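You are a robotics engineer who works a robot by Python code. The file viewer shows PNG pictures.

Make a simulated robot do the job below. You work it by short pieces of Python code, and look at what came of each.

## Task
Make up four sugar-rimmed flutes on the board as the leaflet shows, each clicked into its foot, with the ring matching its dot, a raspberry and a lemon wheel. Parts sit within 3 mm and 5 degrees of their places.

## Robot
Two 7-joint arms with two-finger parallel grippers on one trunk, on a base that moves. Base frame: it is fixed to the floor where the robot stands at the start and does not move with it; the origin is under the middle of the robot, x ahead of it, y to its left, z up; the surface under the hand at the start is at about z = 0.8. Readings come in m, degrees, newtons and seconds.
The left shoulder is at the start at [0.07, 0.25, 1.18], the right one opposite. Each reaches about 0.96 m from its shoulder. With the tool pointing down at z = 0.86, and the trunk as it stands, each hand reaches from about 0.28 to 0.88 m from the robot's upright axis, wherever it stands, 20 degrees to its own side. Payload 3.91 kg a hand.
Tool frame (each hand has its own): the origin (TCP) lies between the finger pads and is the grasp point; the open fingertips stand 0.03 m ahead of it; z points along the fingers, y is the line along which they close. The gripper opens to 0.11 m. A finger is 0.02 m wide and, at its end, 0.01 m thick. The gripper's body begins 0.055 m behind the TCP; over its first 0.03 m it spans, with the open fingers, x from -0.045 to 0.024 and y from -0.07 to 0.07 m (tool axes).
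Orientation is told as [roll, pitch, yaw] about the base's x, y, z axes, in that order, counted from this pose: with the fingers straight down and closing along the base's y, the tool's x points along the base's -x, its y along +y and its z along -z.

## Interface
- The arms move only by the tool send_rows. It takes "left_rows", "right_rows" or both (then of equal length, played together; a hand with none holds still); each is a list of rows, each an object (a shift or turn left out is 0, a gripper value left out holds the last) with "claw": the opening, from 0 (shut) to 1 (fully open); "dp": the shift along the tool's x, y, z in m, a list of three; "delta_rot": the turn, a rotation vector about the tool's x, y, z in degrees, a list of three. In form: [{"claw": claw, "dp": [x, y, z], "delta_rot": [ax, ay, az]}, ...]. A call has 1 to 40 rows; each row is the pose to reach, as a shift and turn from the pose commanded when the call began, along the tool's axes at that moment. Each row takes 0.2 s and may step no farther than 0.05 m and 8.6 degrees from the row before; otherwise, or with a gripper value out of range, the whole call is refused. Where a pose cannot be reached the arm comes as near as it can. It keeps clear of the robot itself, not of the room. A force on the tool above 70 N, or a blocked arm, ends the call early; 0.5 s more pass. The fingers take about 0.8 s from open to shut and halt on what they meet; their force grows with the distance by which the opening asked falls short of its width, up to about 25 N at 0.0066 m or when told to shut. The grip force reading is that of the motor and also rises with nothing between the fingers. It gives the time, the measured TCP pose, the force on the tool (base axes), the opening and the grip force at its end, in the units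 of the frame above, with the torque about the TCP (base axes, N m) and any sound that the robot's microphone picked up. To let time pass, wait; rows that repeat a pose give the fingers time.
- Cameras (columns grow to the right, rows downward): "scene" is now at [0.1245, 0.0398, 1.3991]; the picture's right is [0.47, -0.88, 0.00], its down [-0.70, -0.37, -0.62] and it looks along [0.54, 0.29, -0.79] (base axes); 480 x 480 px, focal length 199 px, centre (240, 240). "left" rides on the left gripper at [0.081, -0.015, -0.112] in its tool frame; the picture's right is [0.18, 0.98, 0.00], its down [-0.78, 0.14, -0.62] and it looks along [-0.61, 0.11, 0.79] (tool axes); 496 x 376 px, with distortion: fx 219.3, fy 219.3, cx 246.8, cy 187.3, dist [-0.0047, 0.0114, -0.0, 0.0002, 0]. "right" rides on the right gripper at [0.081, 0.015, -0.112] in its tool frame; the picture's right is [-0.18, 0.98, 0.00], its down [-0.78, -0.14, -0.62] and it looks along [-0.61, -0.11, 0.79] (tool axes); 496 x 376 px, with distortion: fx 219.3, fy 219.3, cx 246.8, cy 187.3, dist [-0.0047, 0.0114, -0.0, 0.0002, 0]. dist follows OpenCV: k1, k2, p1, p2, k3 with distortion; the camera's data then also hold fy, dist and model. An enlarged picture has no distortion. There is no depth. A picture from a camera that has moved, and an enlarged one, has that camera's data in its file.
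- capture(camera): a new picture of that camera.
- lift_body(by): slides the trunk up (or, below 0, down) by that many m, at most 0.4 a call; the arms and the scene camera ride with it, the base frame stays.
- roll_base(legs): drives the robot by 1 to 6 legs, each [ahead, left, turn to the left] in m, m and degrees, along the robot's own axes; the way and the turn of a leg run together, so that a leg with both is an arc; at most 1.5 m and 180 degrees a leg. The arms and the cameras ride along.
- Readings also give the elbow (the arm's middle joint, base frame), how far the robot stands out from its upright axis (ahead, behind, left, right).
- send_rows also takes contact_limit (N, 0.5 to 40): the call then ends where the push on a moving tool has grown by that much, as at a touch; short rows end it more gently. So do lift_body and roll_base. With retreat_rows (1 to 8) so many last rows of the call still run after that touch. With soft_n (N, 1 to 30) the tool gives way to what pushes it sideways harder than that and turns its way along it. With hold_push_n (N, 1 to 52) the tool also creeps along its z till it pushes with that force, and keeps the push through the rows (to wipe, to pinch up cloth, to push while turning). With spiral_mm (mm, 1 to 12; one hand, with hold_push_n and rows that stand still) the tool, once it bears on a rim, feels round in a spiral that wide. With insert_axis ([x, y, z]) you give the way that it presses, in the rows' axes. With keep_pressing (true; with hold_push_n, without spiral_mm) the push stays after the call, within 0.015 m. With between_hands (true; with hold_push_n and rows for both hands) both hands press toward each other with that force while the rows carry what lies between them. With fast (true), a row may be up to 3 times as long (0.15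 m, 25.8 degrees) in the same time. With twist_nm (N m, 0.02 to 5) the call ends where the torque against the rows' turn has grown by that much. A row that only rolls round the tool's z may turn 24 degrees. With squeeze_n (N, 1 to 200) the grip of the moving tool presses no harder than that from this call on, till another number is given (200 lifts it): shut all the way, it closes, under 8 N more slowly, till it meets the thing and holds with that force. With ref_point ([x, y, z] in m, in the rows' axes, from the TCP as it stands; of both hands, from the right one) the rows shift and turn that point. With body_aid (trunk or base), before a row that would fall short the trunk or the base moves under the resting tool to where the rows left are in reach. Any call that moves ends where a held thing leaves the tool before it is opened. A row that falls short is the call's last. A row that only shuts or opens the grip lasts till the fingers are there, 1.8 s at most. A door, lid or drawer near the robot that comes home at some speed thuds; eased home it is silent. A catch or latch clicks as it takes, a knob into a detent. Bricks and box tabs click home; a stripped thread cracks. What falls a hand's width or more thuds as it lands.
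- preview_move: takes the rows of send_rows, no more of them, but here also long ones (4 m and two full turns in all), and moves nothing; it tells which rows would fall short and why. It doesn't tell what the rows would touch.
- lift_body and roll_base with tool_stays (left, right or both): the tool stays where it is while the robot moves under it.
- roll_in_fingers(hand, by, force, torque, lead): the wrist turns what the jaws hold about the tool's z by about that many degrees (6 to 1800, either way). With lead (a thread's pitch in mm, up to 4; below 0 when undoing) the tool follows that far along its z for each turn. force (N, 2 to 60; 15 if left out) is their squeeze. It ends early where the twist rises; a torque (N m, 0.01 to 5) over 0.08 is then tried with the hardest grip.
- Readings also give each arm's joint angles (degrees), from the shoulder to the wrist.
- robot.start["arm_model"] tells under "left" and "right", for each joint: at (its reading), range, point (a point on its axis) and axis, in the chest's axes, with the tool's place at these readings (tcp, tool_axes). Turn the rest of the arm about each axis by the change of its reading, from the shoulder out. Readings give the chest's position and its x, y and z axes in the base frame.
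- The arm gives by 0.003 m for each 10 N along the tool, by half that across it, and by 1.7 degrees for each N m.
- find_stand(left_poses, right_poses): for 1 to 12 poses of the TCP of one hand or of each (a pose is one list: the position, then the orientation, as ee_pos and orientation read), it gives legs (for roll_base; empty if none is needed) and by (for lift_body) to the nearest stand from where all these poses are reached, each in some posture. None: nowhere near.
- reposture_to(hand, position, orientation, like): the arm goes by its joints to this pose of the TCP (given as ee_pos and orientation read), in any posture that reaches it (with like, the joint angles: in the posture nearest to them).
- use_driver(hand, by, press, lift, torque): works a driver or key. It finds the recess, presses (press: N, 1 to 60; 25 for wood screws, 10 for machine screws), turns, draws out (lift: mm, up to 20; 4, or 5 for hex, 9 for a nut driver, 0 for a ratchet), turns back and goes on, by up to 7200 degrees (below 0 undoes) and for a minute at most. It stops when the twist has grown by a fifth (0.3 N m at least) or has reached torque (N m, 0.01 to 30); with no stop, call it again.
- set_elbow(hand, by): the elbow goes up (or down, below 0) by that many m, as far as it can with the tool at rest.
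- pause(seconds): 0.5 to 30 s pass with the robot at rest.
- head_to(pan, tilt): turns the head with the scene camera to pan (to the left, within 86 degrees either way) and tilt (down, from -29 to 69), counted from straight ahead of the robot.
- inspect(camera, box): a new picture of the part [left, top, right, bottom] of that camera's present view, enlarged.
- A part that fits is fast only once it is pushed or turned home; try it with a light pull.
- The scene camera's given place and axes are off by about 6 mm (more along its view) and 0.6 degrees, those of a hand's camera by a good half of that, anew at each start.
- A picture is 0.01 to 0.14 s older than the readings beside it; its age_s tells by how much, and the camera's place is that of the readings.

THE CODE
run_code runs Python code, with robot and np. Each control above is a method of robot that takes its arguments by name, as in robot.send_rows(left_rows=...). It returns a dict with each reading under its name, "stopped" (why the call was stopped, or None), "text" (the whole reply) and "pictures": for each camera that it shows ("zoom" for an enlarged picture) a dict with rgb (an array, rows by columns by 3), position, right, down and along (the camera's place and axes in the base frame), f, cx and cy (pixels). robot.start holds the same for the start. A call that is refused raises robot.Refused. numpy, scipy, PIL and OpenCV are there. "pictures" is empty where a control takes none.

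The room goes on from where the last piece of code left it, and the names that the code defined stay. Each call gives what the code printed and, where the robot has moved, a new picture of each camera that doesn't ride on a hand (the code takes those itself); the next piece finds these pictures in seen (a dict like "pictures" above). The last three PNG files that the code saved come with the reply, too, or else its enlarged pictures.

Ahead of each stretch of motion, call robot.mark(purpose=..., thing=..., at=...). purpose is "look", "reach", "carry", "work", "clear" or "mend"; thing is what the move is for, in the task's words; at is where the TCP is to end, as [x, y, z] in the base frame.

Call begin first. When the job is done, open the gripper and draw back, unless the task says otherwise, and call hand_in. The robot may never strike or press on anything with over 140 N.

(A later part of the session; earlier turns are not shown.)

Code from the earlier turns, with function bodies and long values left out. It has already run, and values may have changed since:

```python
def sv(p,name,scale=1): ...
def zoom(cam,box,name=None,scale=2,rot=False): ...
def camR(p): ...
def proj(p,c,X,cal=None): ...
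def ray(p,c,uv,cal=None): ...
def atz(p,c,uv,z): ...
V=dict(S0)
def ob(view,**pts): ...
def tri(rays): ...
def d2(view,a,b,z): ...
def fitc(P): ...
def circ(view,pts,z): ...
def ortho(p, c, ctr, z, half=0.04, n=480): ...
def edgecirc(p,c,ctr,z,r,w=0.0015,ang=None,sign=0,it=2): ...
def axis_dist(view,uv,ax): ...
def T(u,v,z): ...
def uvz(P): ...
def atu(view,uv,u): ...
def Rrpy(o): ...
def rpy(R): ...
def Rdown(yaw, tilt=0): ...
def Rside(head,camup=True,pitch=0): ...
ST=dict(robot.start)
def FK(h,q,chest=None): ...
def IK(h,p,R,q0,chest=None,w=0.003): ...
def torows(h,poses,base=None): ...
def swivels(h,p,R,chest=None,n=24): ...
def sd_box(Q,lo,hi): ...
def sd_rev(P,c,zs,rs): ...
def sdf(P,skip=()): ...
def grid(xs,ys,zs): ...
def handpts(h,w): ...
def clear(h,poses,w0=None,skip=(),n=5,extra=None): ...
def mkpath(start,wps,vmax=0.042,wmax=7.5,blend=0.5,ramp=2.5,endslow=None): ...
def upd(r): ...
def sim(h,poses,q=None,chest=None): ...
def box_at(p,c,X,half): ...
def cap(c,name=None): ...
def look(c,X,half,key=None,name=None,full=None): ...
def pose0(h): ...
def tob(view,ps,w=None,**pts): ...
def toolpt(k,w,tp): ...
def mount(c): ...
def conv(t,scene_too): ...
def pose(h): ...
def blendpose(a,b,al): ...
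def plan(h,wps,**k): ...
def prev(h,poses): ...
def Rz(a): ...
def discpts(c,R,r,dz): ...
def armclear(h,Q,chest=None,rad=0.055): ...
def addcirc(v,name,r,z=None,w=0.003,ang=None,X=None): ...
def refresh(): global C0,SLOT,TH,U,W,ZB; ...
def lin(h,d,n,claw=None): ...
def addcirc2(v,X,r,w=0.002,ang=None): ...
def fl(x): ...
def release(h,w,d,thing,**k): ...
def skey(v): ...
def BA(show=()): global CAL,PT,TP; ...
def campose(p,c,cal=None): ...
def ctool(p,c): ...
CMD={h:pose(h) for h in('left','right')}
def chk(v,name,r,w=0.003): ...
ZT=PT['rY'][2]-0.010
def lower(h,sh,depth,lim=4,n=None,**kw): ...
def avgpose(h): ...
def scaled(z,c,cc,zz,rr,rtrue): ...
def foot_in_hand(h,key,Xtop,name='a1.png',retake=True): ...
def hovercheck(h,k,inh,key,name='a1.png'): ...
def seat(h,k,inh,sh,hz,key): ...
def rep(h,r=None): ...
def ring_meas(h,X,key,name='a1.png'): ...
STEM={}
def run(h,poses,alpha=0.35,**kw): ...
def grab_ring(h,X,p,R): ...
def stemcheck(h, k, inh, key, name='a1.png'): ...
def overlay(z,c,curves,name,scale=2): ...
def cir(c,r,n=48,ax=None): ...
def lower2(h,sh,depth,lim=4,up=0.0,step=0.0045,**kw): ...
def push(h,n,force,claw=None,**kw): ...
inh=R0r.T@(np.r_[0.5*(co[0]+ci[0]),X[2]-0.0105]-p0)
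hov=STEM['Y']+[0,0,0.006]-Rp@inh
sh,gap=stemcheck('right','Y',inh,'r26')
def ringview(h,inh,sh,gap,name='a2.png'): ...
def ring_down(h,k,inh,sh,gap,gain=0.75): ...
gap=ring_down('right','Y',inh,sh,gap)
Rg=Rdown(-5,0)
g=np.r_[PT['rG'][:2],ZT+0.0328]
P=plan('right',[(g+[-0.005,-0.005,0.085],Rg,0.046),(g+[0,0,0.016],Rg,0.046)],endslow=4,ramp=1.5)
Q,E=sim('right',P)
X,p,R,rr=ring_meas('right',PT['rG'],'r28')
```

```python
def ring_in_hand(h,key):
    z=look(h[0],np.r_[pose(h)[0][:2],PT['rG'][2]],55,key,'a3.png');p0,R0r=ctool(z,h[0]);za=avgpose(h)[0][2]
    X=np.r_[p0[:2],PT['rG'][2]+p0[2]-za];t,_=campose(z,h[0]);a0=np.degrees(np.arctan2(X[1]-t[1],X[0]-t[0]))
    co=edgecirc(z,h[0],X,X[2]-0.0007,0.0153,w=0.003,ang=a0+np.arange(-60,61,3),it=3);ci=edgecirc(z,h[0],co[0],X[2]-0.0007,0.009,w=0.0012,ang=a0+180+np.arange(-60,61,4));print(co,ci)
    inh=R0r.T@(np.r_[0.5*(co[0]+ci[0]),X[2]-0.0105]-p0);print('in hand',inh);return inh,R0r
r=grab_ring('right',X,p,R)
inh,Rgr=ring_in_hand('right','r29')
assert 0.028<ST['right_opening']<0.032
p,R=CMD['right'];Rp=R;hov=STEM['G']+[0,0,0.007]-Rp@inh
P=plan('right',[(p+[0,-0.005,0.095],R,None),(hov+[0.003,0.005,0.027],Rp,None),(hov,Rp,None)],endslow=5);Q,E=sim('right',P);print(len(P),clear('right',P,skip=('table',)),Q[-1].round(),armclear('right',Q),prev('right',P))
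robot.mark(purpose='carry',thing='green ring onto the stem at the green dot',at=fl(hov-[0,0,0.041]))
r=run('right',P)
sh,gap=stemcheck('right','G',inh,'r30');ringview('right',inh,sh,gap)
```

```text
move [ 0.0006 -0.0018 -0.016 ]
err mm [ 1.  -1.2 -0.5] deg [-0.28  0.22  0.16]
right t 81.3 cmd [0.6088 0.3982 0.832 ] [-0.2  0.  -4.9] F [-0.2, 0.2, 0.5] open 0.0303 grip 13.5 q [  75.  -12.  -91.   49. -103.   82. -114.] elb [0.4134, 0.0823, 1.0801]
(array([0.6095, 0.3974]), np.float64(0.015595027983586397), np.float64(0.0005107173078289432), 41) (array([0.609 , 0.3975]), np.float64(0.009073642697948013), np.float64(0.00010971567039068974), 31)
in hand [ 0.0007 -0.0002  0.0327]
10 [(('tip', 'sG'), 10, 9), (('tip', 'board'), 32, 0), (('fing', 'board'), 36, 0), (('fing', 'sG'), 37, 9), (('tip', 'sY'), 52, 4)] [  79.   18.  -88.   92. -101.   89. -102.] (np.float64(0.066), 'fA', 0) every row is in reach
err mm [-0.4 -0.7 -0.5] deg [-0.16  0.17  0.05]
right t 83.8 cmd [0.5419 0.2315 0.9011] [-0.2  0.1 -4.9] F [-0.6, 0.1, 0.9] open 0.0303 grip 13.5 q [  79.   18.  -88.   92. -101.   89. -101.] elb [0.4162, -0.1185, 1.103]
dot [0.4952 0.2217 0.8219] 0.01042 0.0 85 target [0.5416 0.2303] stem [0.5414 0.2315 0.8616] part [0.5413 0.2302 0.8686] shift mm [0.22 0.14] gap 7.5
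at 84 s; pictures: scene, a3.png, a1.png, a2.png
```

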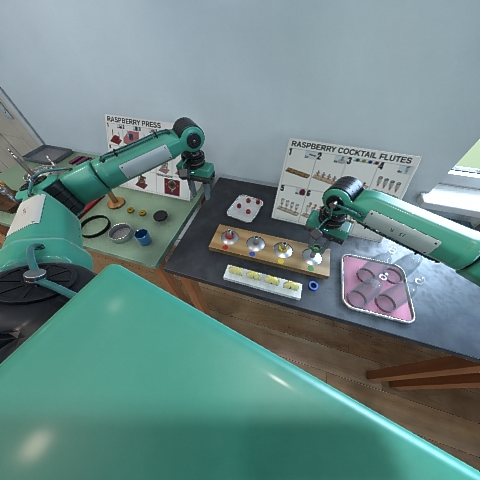

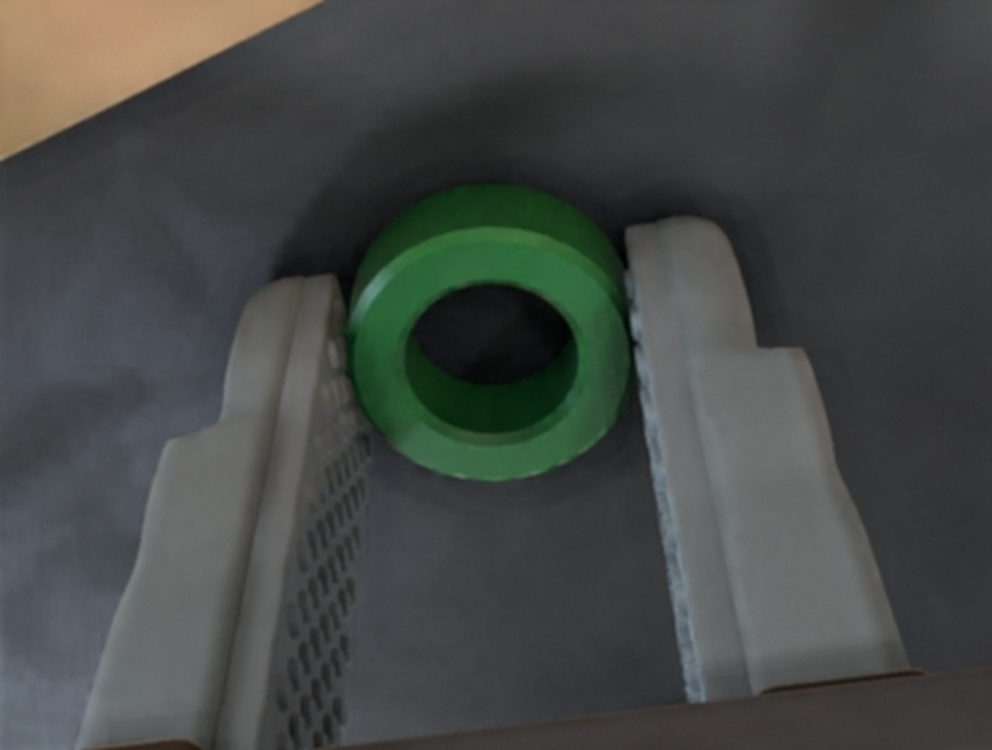

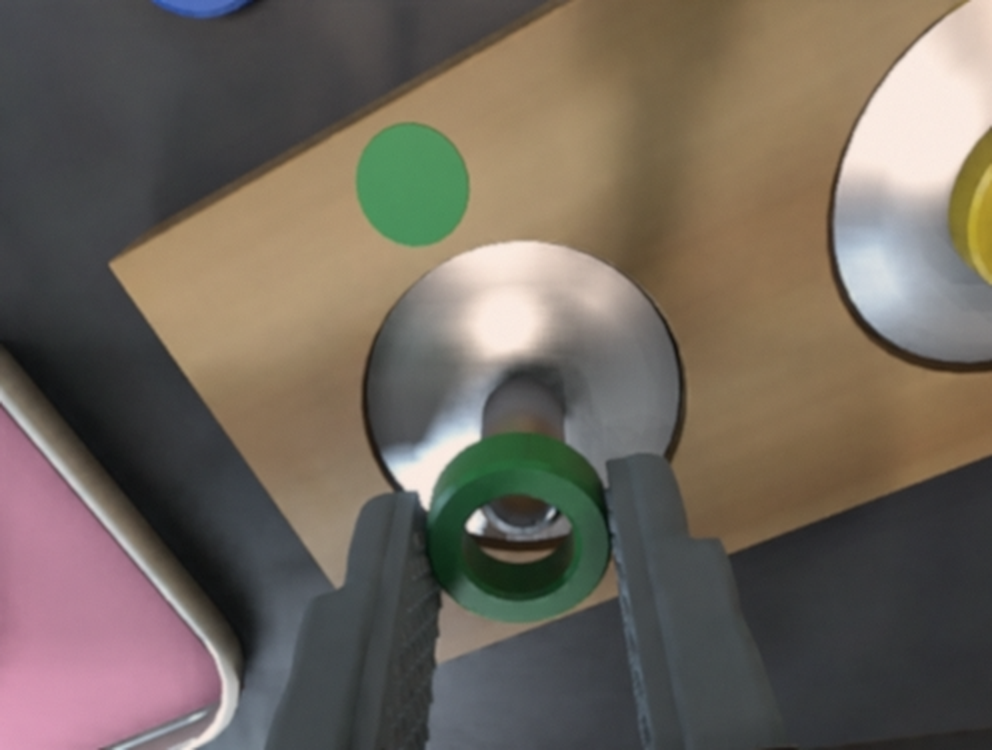

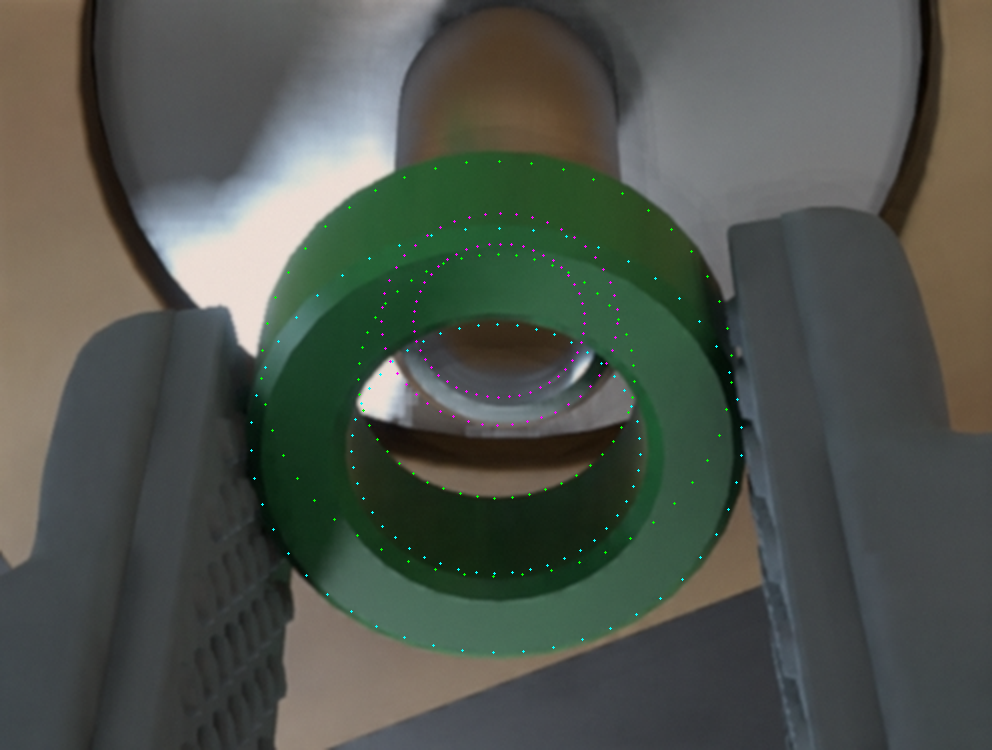

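```python
gap=ring_down('right','G',inh,[0.0002,0.0006],gap)
if gap<-0.030:
    r=release('right',0.044,np.array([0,0,0.06]),'green ring')
    for yaw in(-50,-35,-20,-5,10,30):
        Rg=Rdown(yaw,0);g=np.r_[PT['rB'][:2],ZT+0.0328]
        P=plan('right',[(g+[0.005,0.002,0.085],Rg,0.042),(g,Rg,0.042)],endslow=4,ramp=1.5);Q,E=sim('right',P);print(yaw,len(P),clear('right',P,skip=('table',)),Q[-1].round(),armclear('right',Q))
```

```text
err mm [ 1.1 -0.1 -0.1] deg [-0.07  0.07  0.07]
right t 85.2 cmd [0.5425 0.2319 0.8943] [-0.3  0.1 -4.8] F [0.0, 0.2, 0.4] open 0.0303 grip 13.5 q [  78.   18.  -88.   92. -102.   89. -102.] elb [0.4133, -0.1178, 1.1005]
STOPPED stopped in row 5 (right hand): the force on the tool changed by as much as was asked; the commanded pose now lies on the row's line, as far along as the tool got
dot [0.4949 0.2223 0.8239] 0.01054 0.0 87 target [0.5413 0.2309] stem [0.5414 0.2315 0.8616] part [0.5425 0.2317 0.8626] shift mm [-1.21 -0.84] gap -0.5
caught
moved mm [ -0.1   0.4 -34.9]
right t 105.6 cmd [0.543  0.2323 0.8594] [-0.2  0.1 -4.9] F [-0.3, -0.3, 5.5] open 0.0303 grip 24.3 q [  76.   17.  -90.   90. -104.   86. -102.] elb [0.4135, -0.1171, 1.0836]
   left_mean force : [0.02, -0.01, 0.01]
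   right_mean force : [0.14, 0.23, 3.75]
   the right tool went since the first touch : [0.0004, 0.0004, -0.0001]
dot [0.4941 0.222  0.8231] 0.0105 0.0 86 target [0.5404 0.2306] stem [0.5414 0.2315 0.8616] part [0.5426 0.2321 0.8266] shift mm [-2.19 -1.48] gap -35.7
err mm [-0.5 -0.6 -4.5] deg [-0.14  0.07  0.53]
right t 107.6 cmd [0.5429 0.2321 0.9178] [-0.3  0.1 -4.7] F [0.2, 0.3, -0.3] open 0.0439 grip 0.1 q [  80.   18.  -88.   93. -100.   90. -101.] elb [0.4179, -0.1217, 1.1111]
-50 10 [(('tip', 'board'), 6, 8), (('fing', 'board'), 8, 9), (('tip', 'rack'), 26, 9), (('tip', 'sG'), 27, 1), (('fing', 'rack'), 31, 9)] [  70.   25.  -91.  108. -110.   87.  -47.] (np.float64(0.016), 'fA', 9)
-35 8 [(('tip', 'board'), 9, 6), (('fing', 'board'), 9, 7), (('tip', 'rack'), 20, 7), (('body', 'fA'), 24, 7), (('fing', 'rack'), 26, 7)] [  70.   25.  -92.  108. -110.   86.  -61.] (np.float64(0.017), 'fA', 7)
-20 6 [(('fing', 'board'), 14, 5), (('tip', 'board'), 14, 4), (('tip', 'rack'), 15, 5), (('fing', 'rack'), 22, 5), (('body', 'fA'), 22, 5)] [  71.   25.  -92.  108. -110.   86.  -76.] (np.float64(0.018), 'fA', 5)
-5 6 [(('tip', 'rack'), 6, 5), (('fing', 'rack'), 18, 5), (('tip', 'board'), 20, 4), (('fing', 'board'), 21, 5), (('tip', 'sG'), 27, 0)] [  72.   25.  -93.  108. -109.   85.  -91.] (np.float64(0.019), 'fA', 5)
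10 6 [(('tip', 'rack'), 4, 4), (('fing', 'rack'), 16, 5), (('fing', 'w3'), 21, 5), (('tip', 'w3'), 24, 5), (('tip', 'sG'), 28, 0)] [  73.   25.  -94.  108. -109.   84. -106.] (np.float64(0.02), 'fA', 5)
30 9 [(('tip', 'rack'), 6, 7), (('fing', 'w3'), 16, 8), (('fing', 'rack'), 16, 8), (('tip', 'board'), 19, 6), (('fing', 'board'), 19, 8)] [  74.   25.  -95.  108. -108.   83. -125.] (np.float64(0.021), 'fA', 8)
at 108 s; pictures: scene, a1.png, a2.png
```

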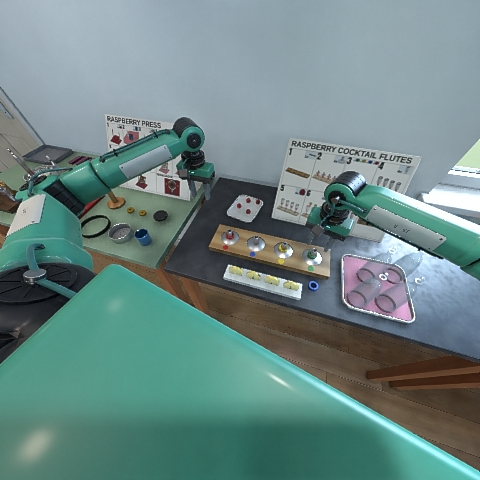

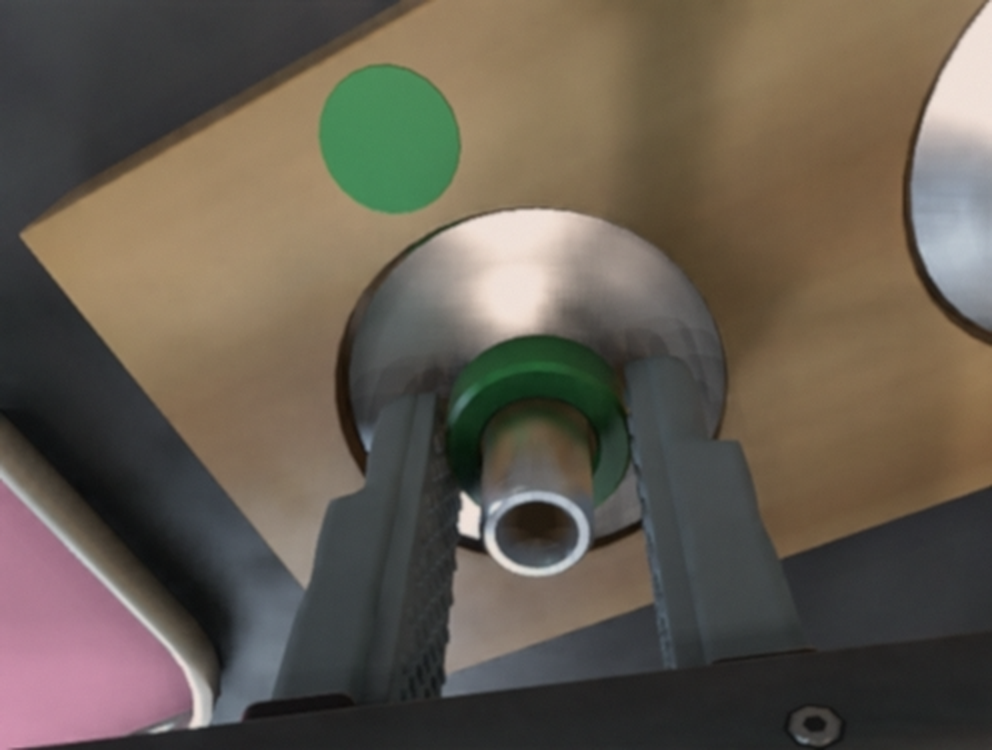

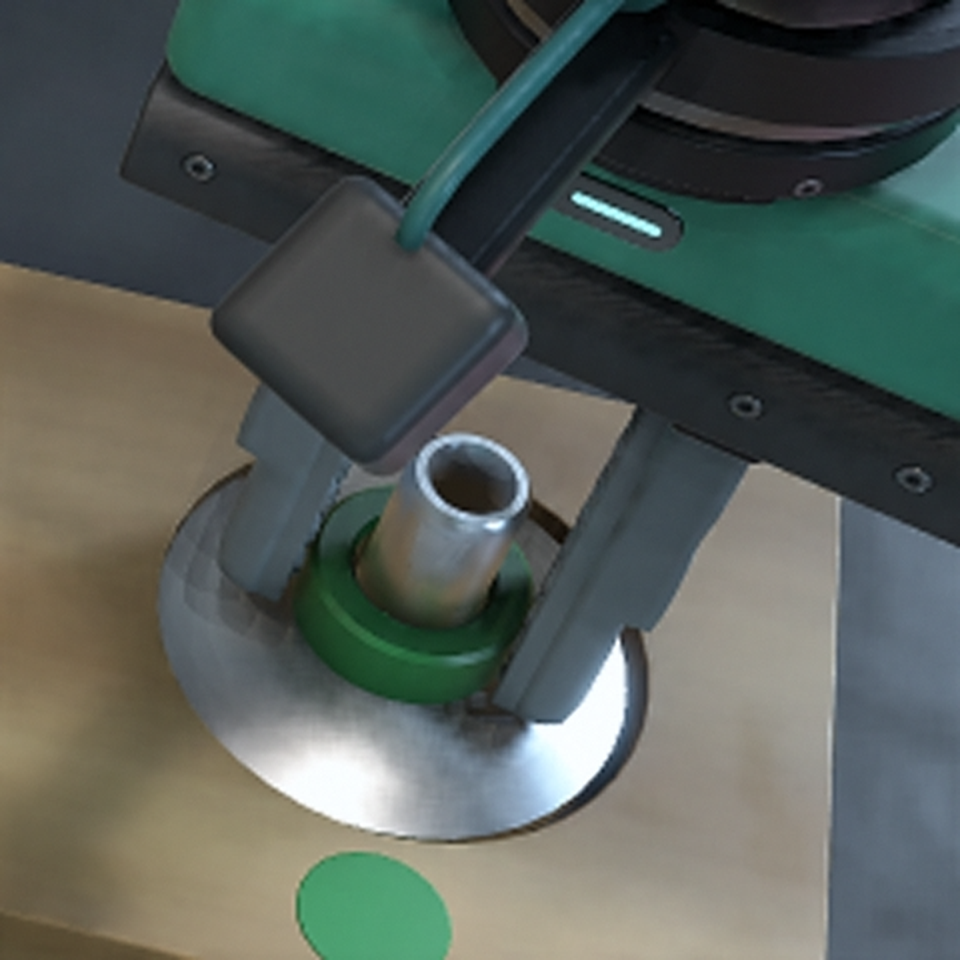

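```python
ps=cap('s');z=zoom('scene',[305,140,480,315],'a1.png');V['sF']=z
_,_,Pj,Aj=FK('right',ST['right_joint angles']);overlay(z,'s',[(np.array([Pj[5]+(Pj[3]-Pj[5])*t for t in np.linspace(0,1,38)]),'red')]+[(cir(Pj[5]+(Pj[3]-Pj[5])*t,0.045,24,Pj[3]-Pj[5]),'yellow') for t in(0,0.25,0.5)],'a1.png')
z=look('s',STEM['G']-[0,0,0.02],25,None,'a2.png')
```

```text
at 108 s; pictures: a1.png, a2.png
```

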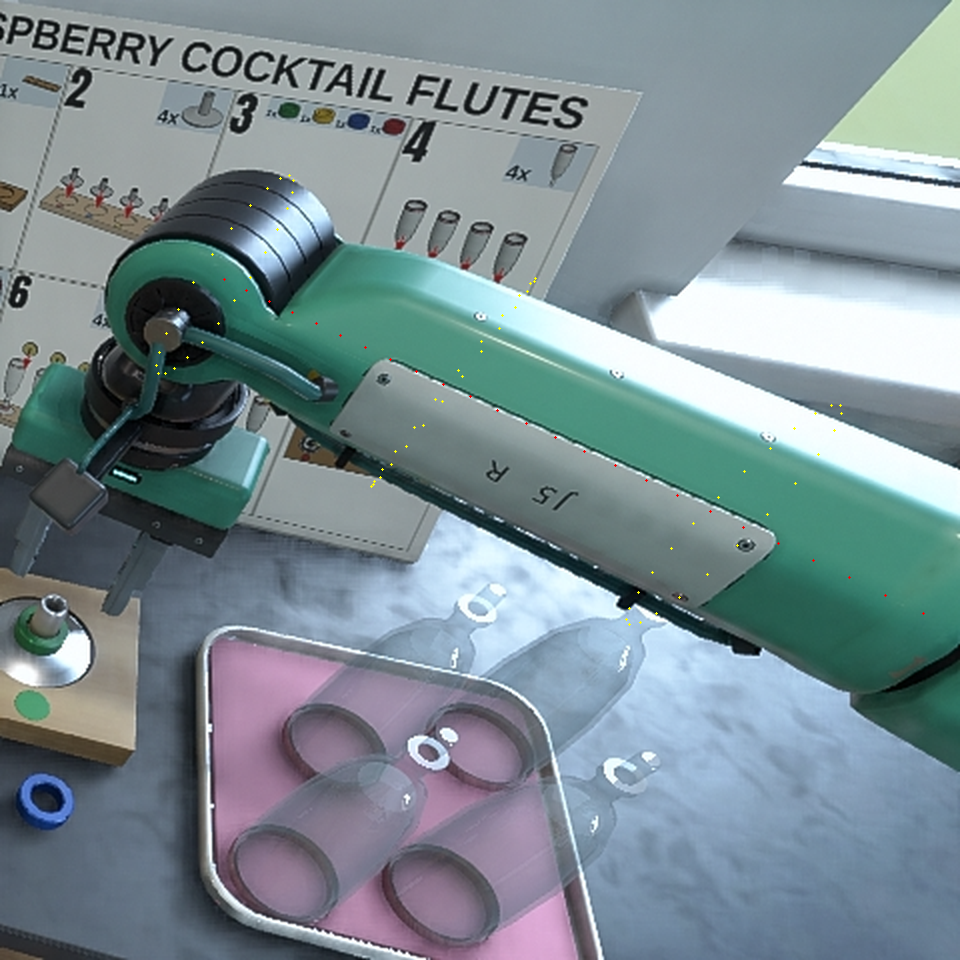

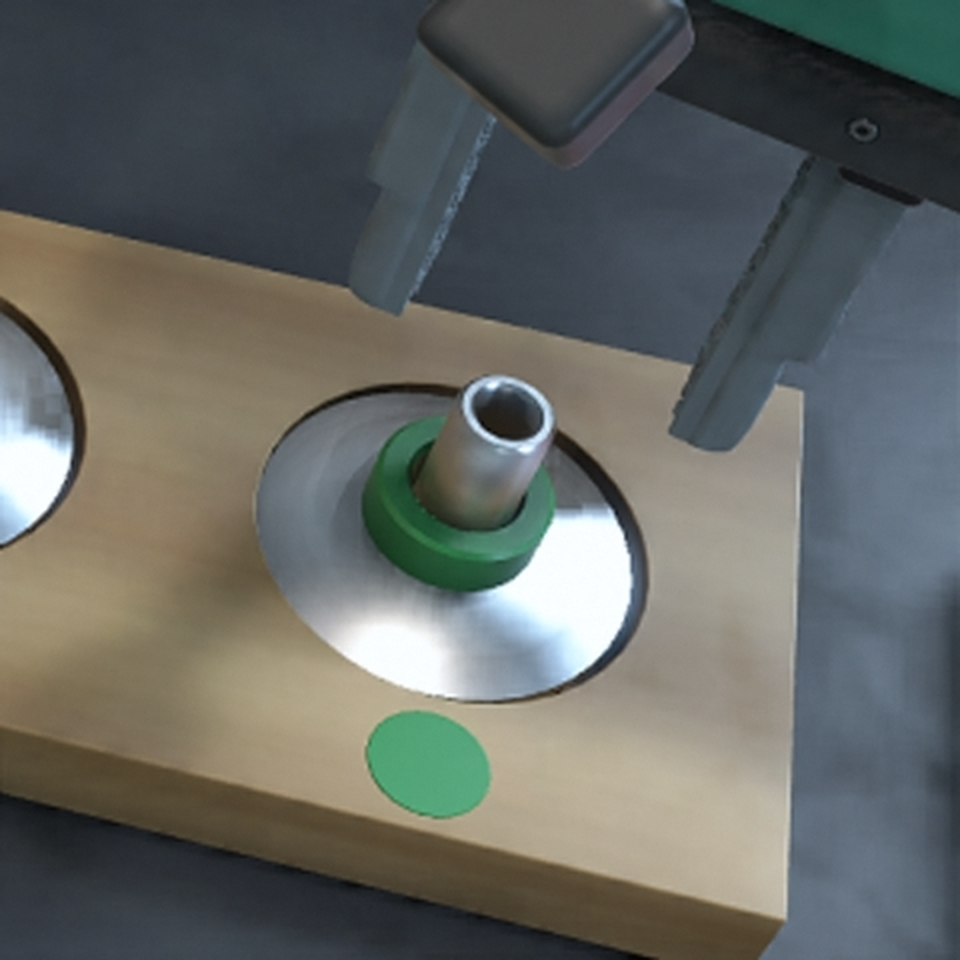

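```python
CMD['right']=blendpose(CMD['right'],avgpose('right'),0.4)
Rg=Rdown(-20,0);g=np.r_[PT['rB'][:2],ZT+0.0328]
P=plan('right',[(g+[0.005,0.002,0.09],Rg,0.044),(g+[0,0,0.02],Rg,0.044)],endslow=4,ramp=1.5)
robot.mark(purpose='reach',thing='blue ring',at=fl(g))
r=run('right',P)
X,p,R,rr=ring_meas('right',PT['rB'],'r31');print(PT['rB'],p,ST['right_ee_pos'],armclear('right',[ST['right_joint angles']],rad=0.045))
```

```text
err mm [ 0.7  0.6 -0.3] deg [-0.18 -0.11 -0.1 ]
right t 109.1 cmd [0.4466 0.1973 0.8523] [ -0.   -0.1 -20. ] F [0.3, -0.1, 0.1] open 0.0439 grip 0.0 q [  73.   25.  -92.  110. -108.   87.  -75.] elb [0.3866, -0.1687, 1.0679]
ring [0.4457 0.1958] 0.01512 0.17 51 inner (array([0.4456, 0.1962]), np.float64(0.009048391722645103), np.float64(8.363514944580467e-05), 31) in tool [ 0.0004 -0.0021  0.0423]
[0.4463 0.1971 0.8095] [0.4468 0.1978 0.8518] [0.4473, 0.1977, 0.8523] (np.float64(0.044), 'fA', 0)
at 109 s; pictures: scene, a1.png
```

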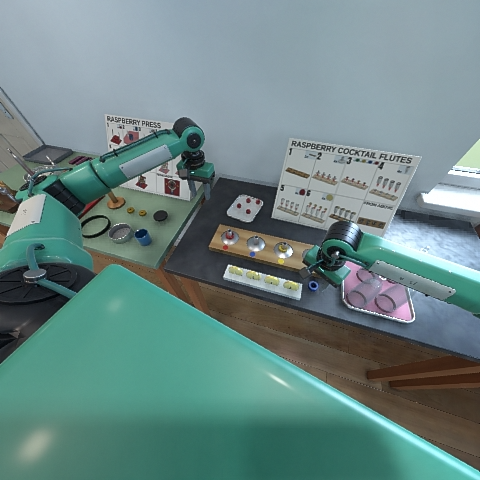

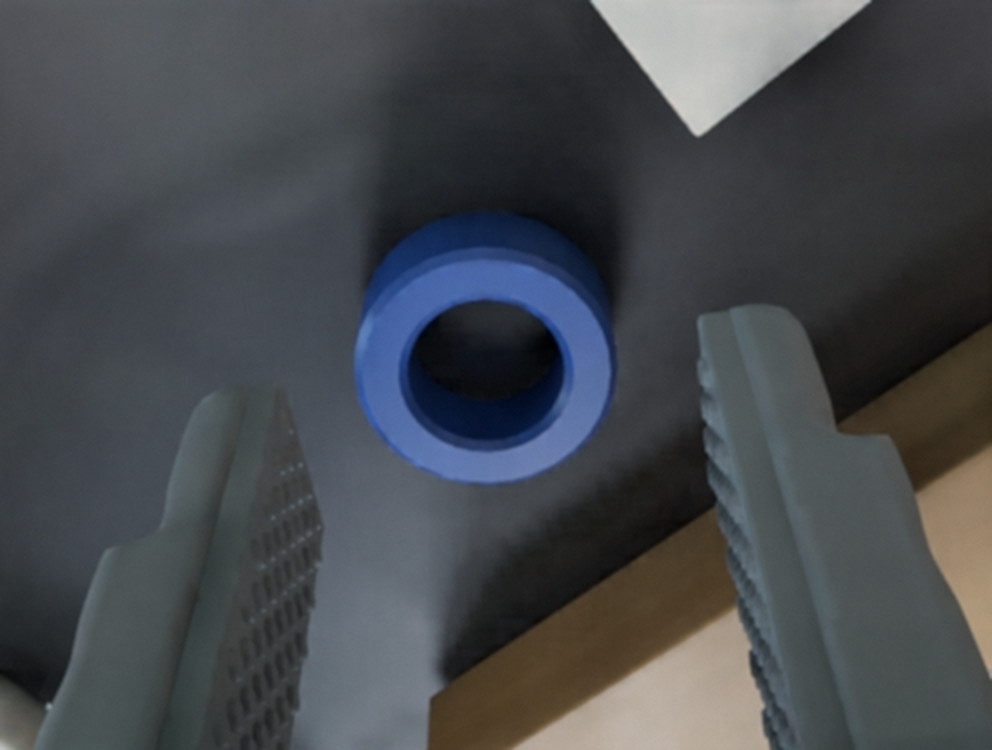

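```python
r=grab_ring('right',X,p,R)
inh,Rgr=ring_in_hand('right','r32')
assert 0.028<ST['right_opening']<0.032
p,R=CMD['right'];Rp=R;hov=STEM['B']+[0,0,0.006]-Rp@inh
P=plan('right',[(p+[0,0.005,0.10],R,None),(hov+[-0.003,-0.005,0.03],Rp,None),(hov,Rp,None)],endslow=5);Q,E=sim('right',P);print(len(P),clear('right',P,skip=('table',)),Q[-1].round(),armclear('right',Q,rad=0.045),prev('right',P))
robot.mark(purpose='carry',thing='blue ring onto the stem at the blue dot',at=fl(hov-[0,0,0.041]))
r=run('right',P)
sh,gap=stemcheck('right','B',inh,'r33');ringview('right',inh,sh,gap)
```

```text
move [-0.0011 -0.002  -0.0198]
err mm [-0.2  0.6 -0.7] deg [-0.01 -0.22 -0.03]
right t 110.8 cmd [0.4456 0.1957 0.8321] [ -0.1  -0.2 -20.1] F [0.4, 0.3, 0.1] open 0.03 grip 10.1 q [  71.   26.  -93.  109. -110.   86.  -75.] elb [0.3887, -0.1699, 1.0574]
(array([0.4469, 0.1956]), np.float64(0.014762999139068214), np.float64(0.0003758972187585613), 41) (array([0.4459, 0.1961]), np.float64(0.00893852366424572), np.float64(0.00014483872366550949), 31)
in hand [-0.0002 -0.0002  0.0327]
11 [(('tip', 'sB'), 9, 10), (('tip', 'rack'), 22, 0), (('body', 'fA'), 23, 0), (('tip', 'board'), 26, 0), (('fing', 'board'), 31, 0)] [  78.   -9.  -89.   72. -102.   89.  -79.] (np.float64(0.038), 'fA', 0) every row is in reach
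err mm [-0.4  1.1  0.7] deg [-0.08 -0.07  0.07]
right t 113.4 cmd [0.5035 0.429  0.9005] [ -0.1  -0.2 -20.1] F [-0.6, -0.2, -1.0] open 0.0299 grip 15.5 q [  79.   -9.  -89.   73. -102.   89.  -78.] elb [0.4234, 0.0647, 1.1016]
dot [0.4571 0.4187 0.8232] 0.01049 0.0 90 target [0.5034 0.4276] stem [0.5039 0.4283 0.8616] part [0.5039 0.4295 0.8684] shift mm [-0.47 -1.91] gap 6.1
at 113 s; pictures: scene, a3.png, a1.png, a2.png
```

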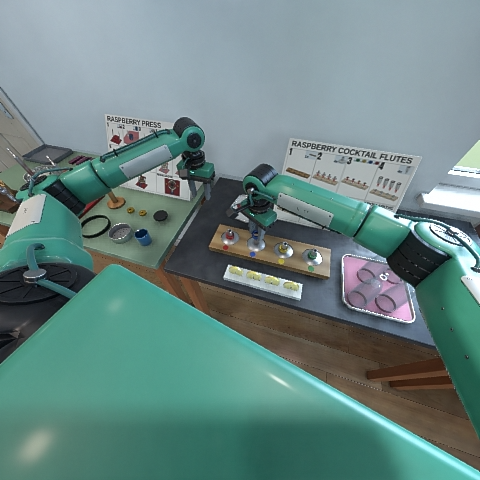

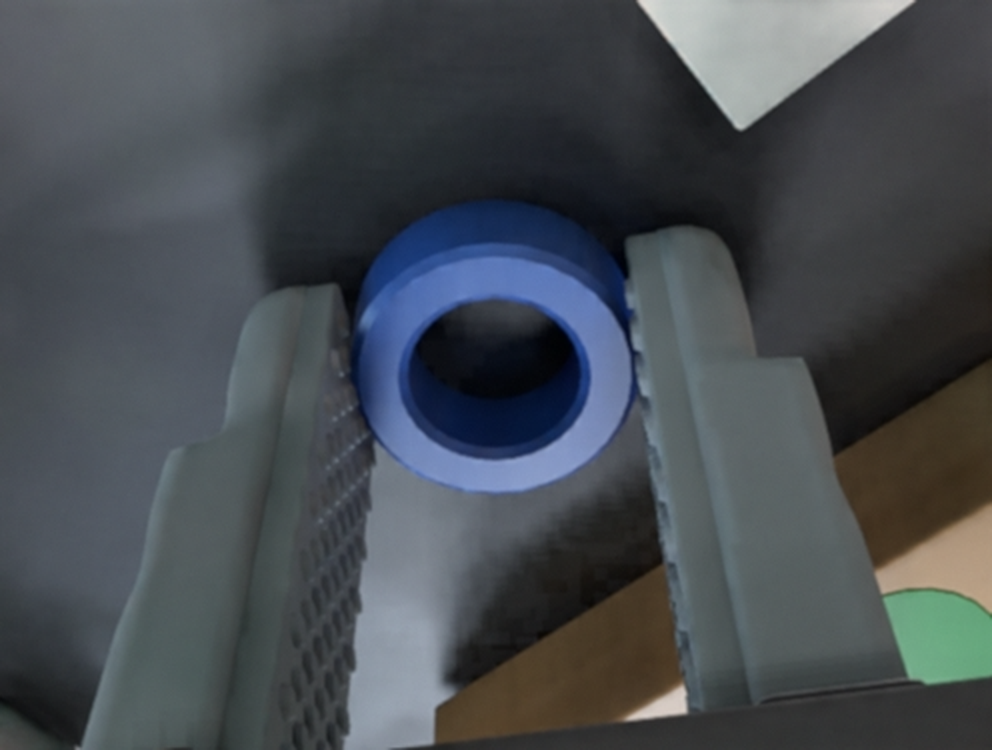

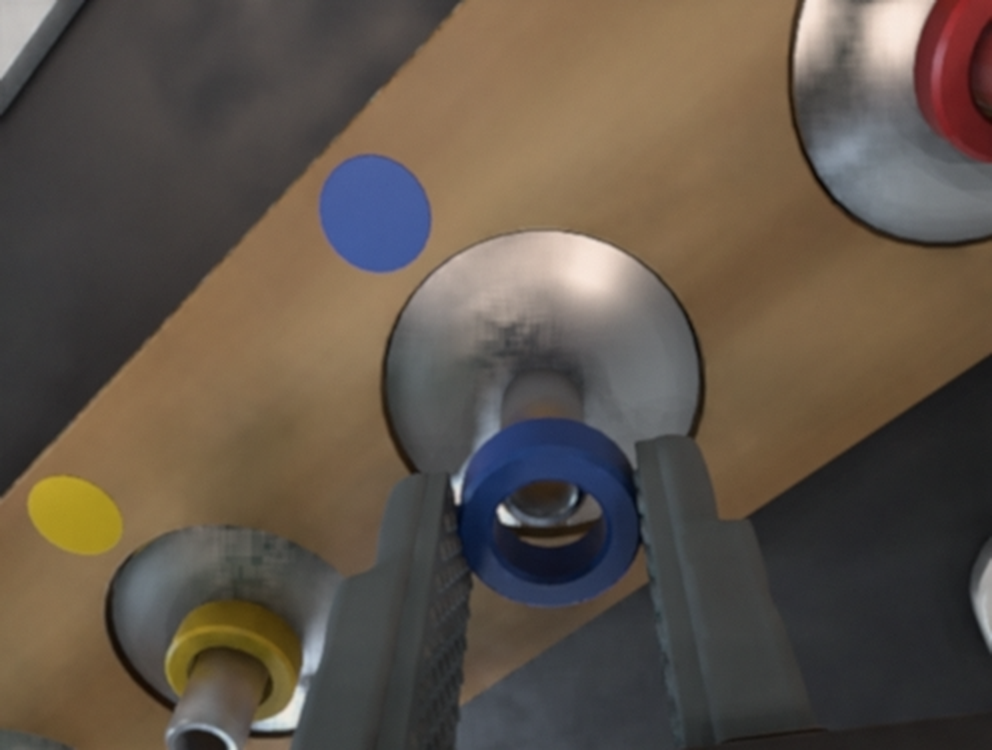

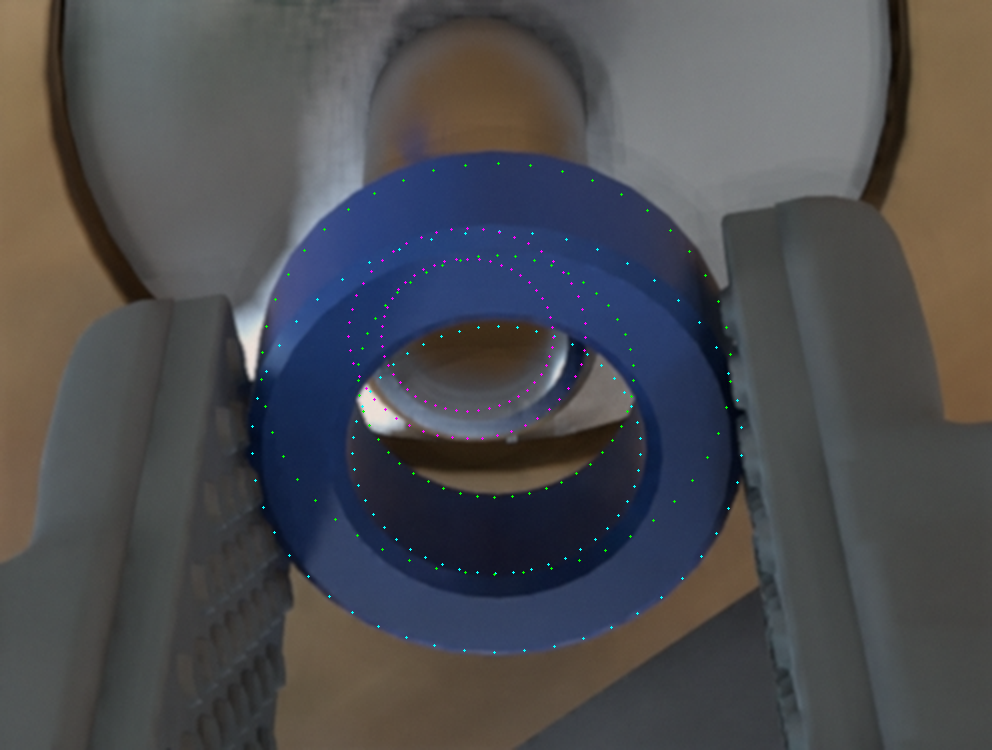

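```python
p,R=CMD['right'];q=p+np.array([-0.0002,-0.0011,0])
ds=list(-np.array([0.002,0.004,0.006,0.008,0.010]))+list(-np.arange(0.0145,gap+0.041,0.0045))
r=run('right',[(q+[0,0,d],R,None) for d in ds],contact_limit=8)
sh,gap=stemcheck('right','B',inh,'r34');z=look('s',STEM['B'],20,None,'a2.png')
```

```text
err mm [-0.9  0.7 -0. ] deg [-0.03 -0.09  0.01]
right t 115.3 cmd [0.503  0.4281 0.8947] [ -0.1  -0.2 -20. ] F [-0.2, -1.1, 0.9] open 0.0296 grip 14.0 q [  78.   -9.  -90.   73. -102.   89.  -78.] elb [0.4225, 0.0669, 1.0986]
STOPPED stopped in row 7 (right hand): the force on the tool changed by as much as was asked; the commanded pose now lies on the row's line, as far along as the tool got
dot [0.4558 0.4189 0.8236] 0.01052 0.0 89 target [0.5022 0.4278] stem [0.5039 0.4283 0.8616] part [0.5019 0.4285 0.8621] shift mm [ 0.27 -0.66] gap -0.7
at 115 s; pictures: scene, a1.png, a2.png
```

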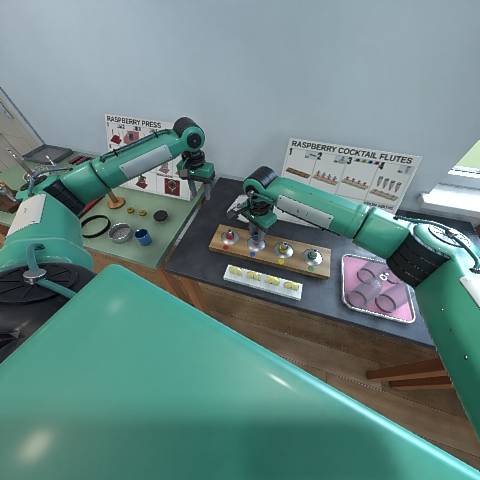

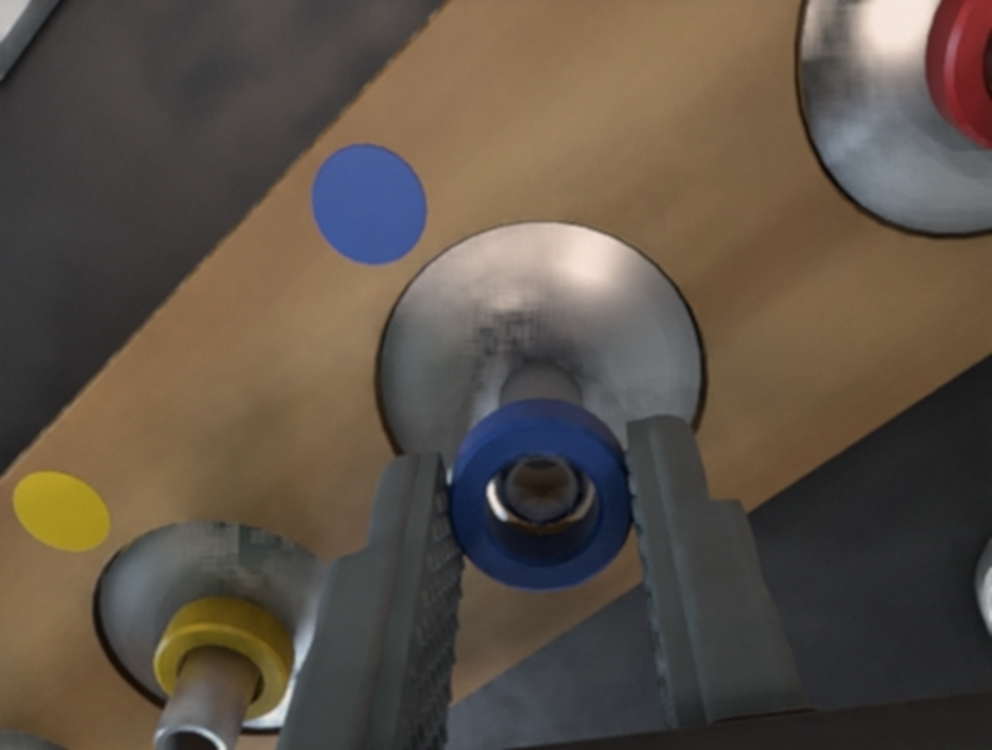

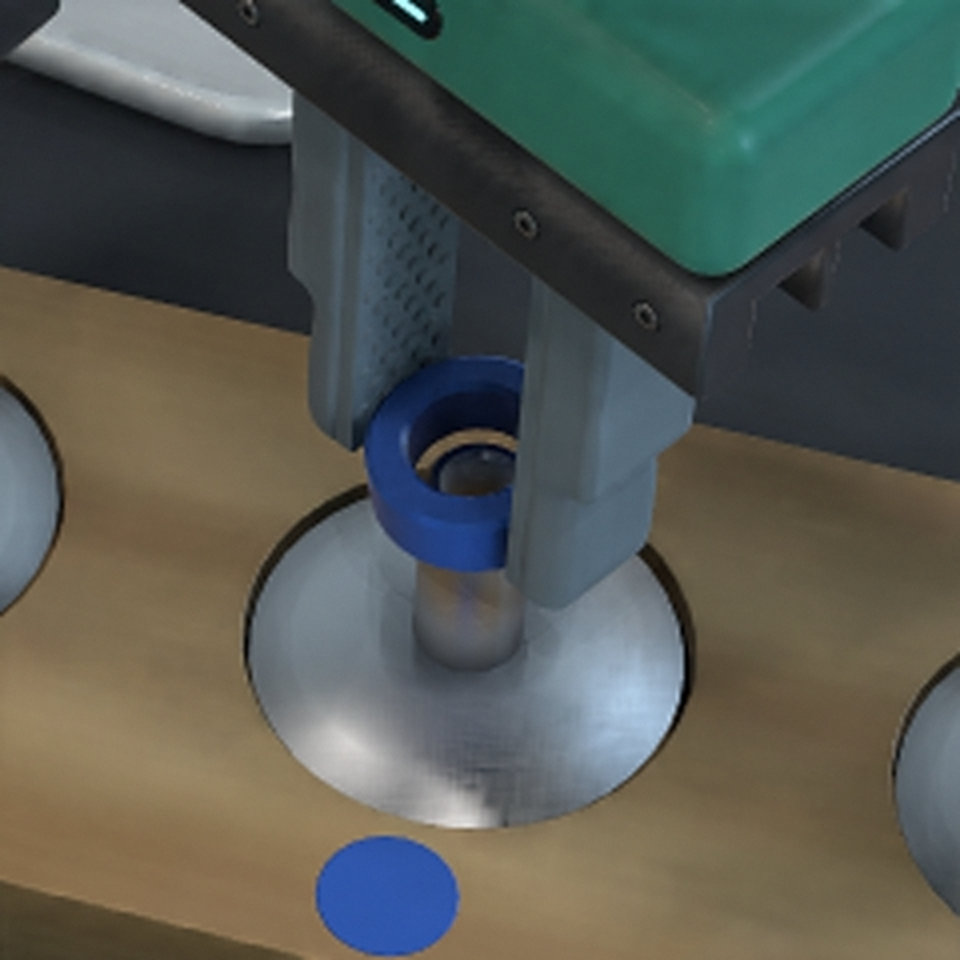

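```python
ringview('right',inh,sh,gap,'a1.png');print(ST['right_ft_torque'],ST['right_wrist_force'])
```

```text
[0.03, 0.02, -0.01] [-0.2, -1.1, 0.9]
at 115 s; pictures: a1.png
```

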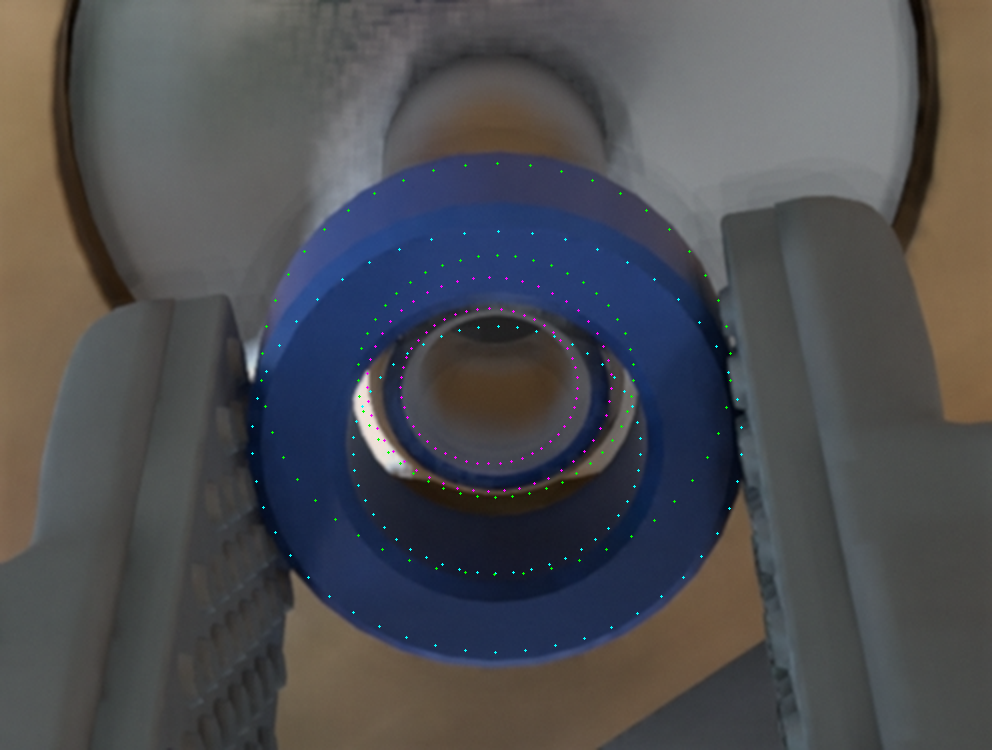

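```python
def push(h,n,force,dp=(0,0,0),claw=None,**kw):
    c0=CMD[h];a=avgpose(h);rows=[{'dp':fl(dp)} if claw is None else {'dp':fl(dp),'claw':claw} for _ in range(n)]
    r=robot.send_rows(**{h+'_rows':rows},hold_push_n=force,**kw);upd(r)
    t=avgpose(h);CMD[h]=(t[0],blendpose(c0,t,0.3)[1]);print('moved mm',((t[0]-a[0])*1000).round(1));rep(h,r);return r
robot.mark(purpose='work',thing='blue ring down the stem',at=fl(CMD['right'][0]-[0,0,0.035]))
r=push('right',14,4,dp=(-0.0008,0,0),squeeze_n=7)
sh,gap=stemcheck('right','B',inh,'r34');z=look('s',STEM['B'],20,None,'a2.png')
```

```text
moved mm [  0.2  -0.3 -21.1]
right t 118.5 cmd [0.5027 0.4282 0.8735] [ -0.1  -0.3 -20. ] F [-0.1, -1.1, -1.0] open 0.0298 grip 8.0 q [  77.   -9.  -91.   72. -103.   87.  -79.] elb [0.4191, 0.0686, 1.0906]
   left_mean force : [-0.05, -0.08, 0.02]
   right_mean force : [0.04, -0.02, 0.0]
dot [0.4561 0.4184 0.8237] 0.01053 0.0 90 target [0.5024 0.4274] stem [0.5039 0.4283 0.8616] part [0.5032 0.428  0.8411] shift mm [-0.81 -0.67] gap -21.8
at 118 s; pictures: scene, a1.png, a2.png
```

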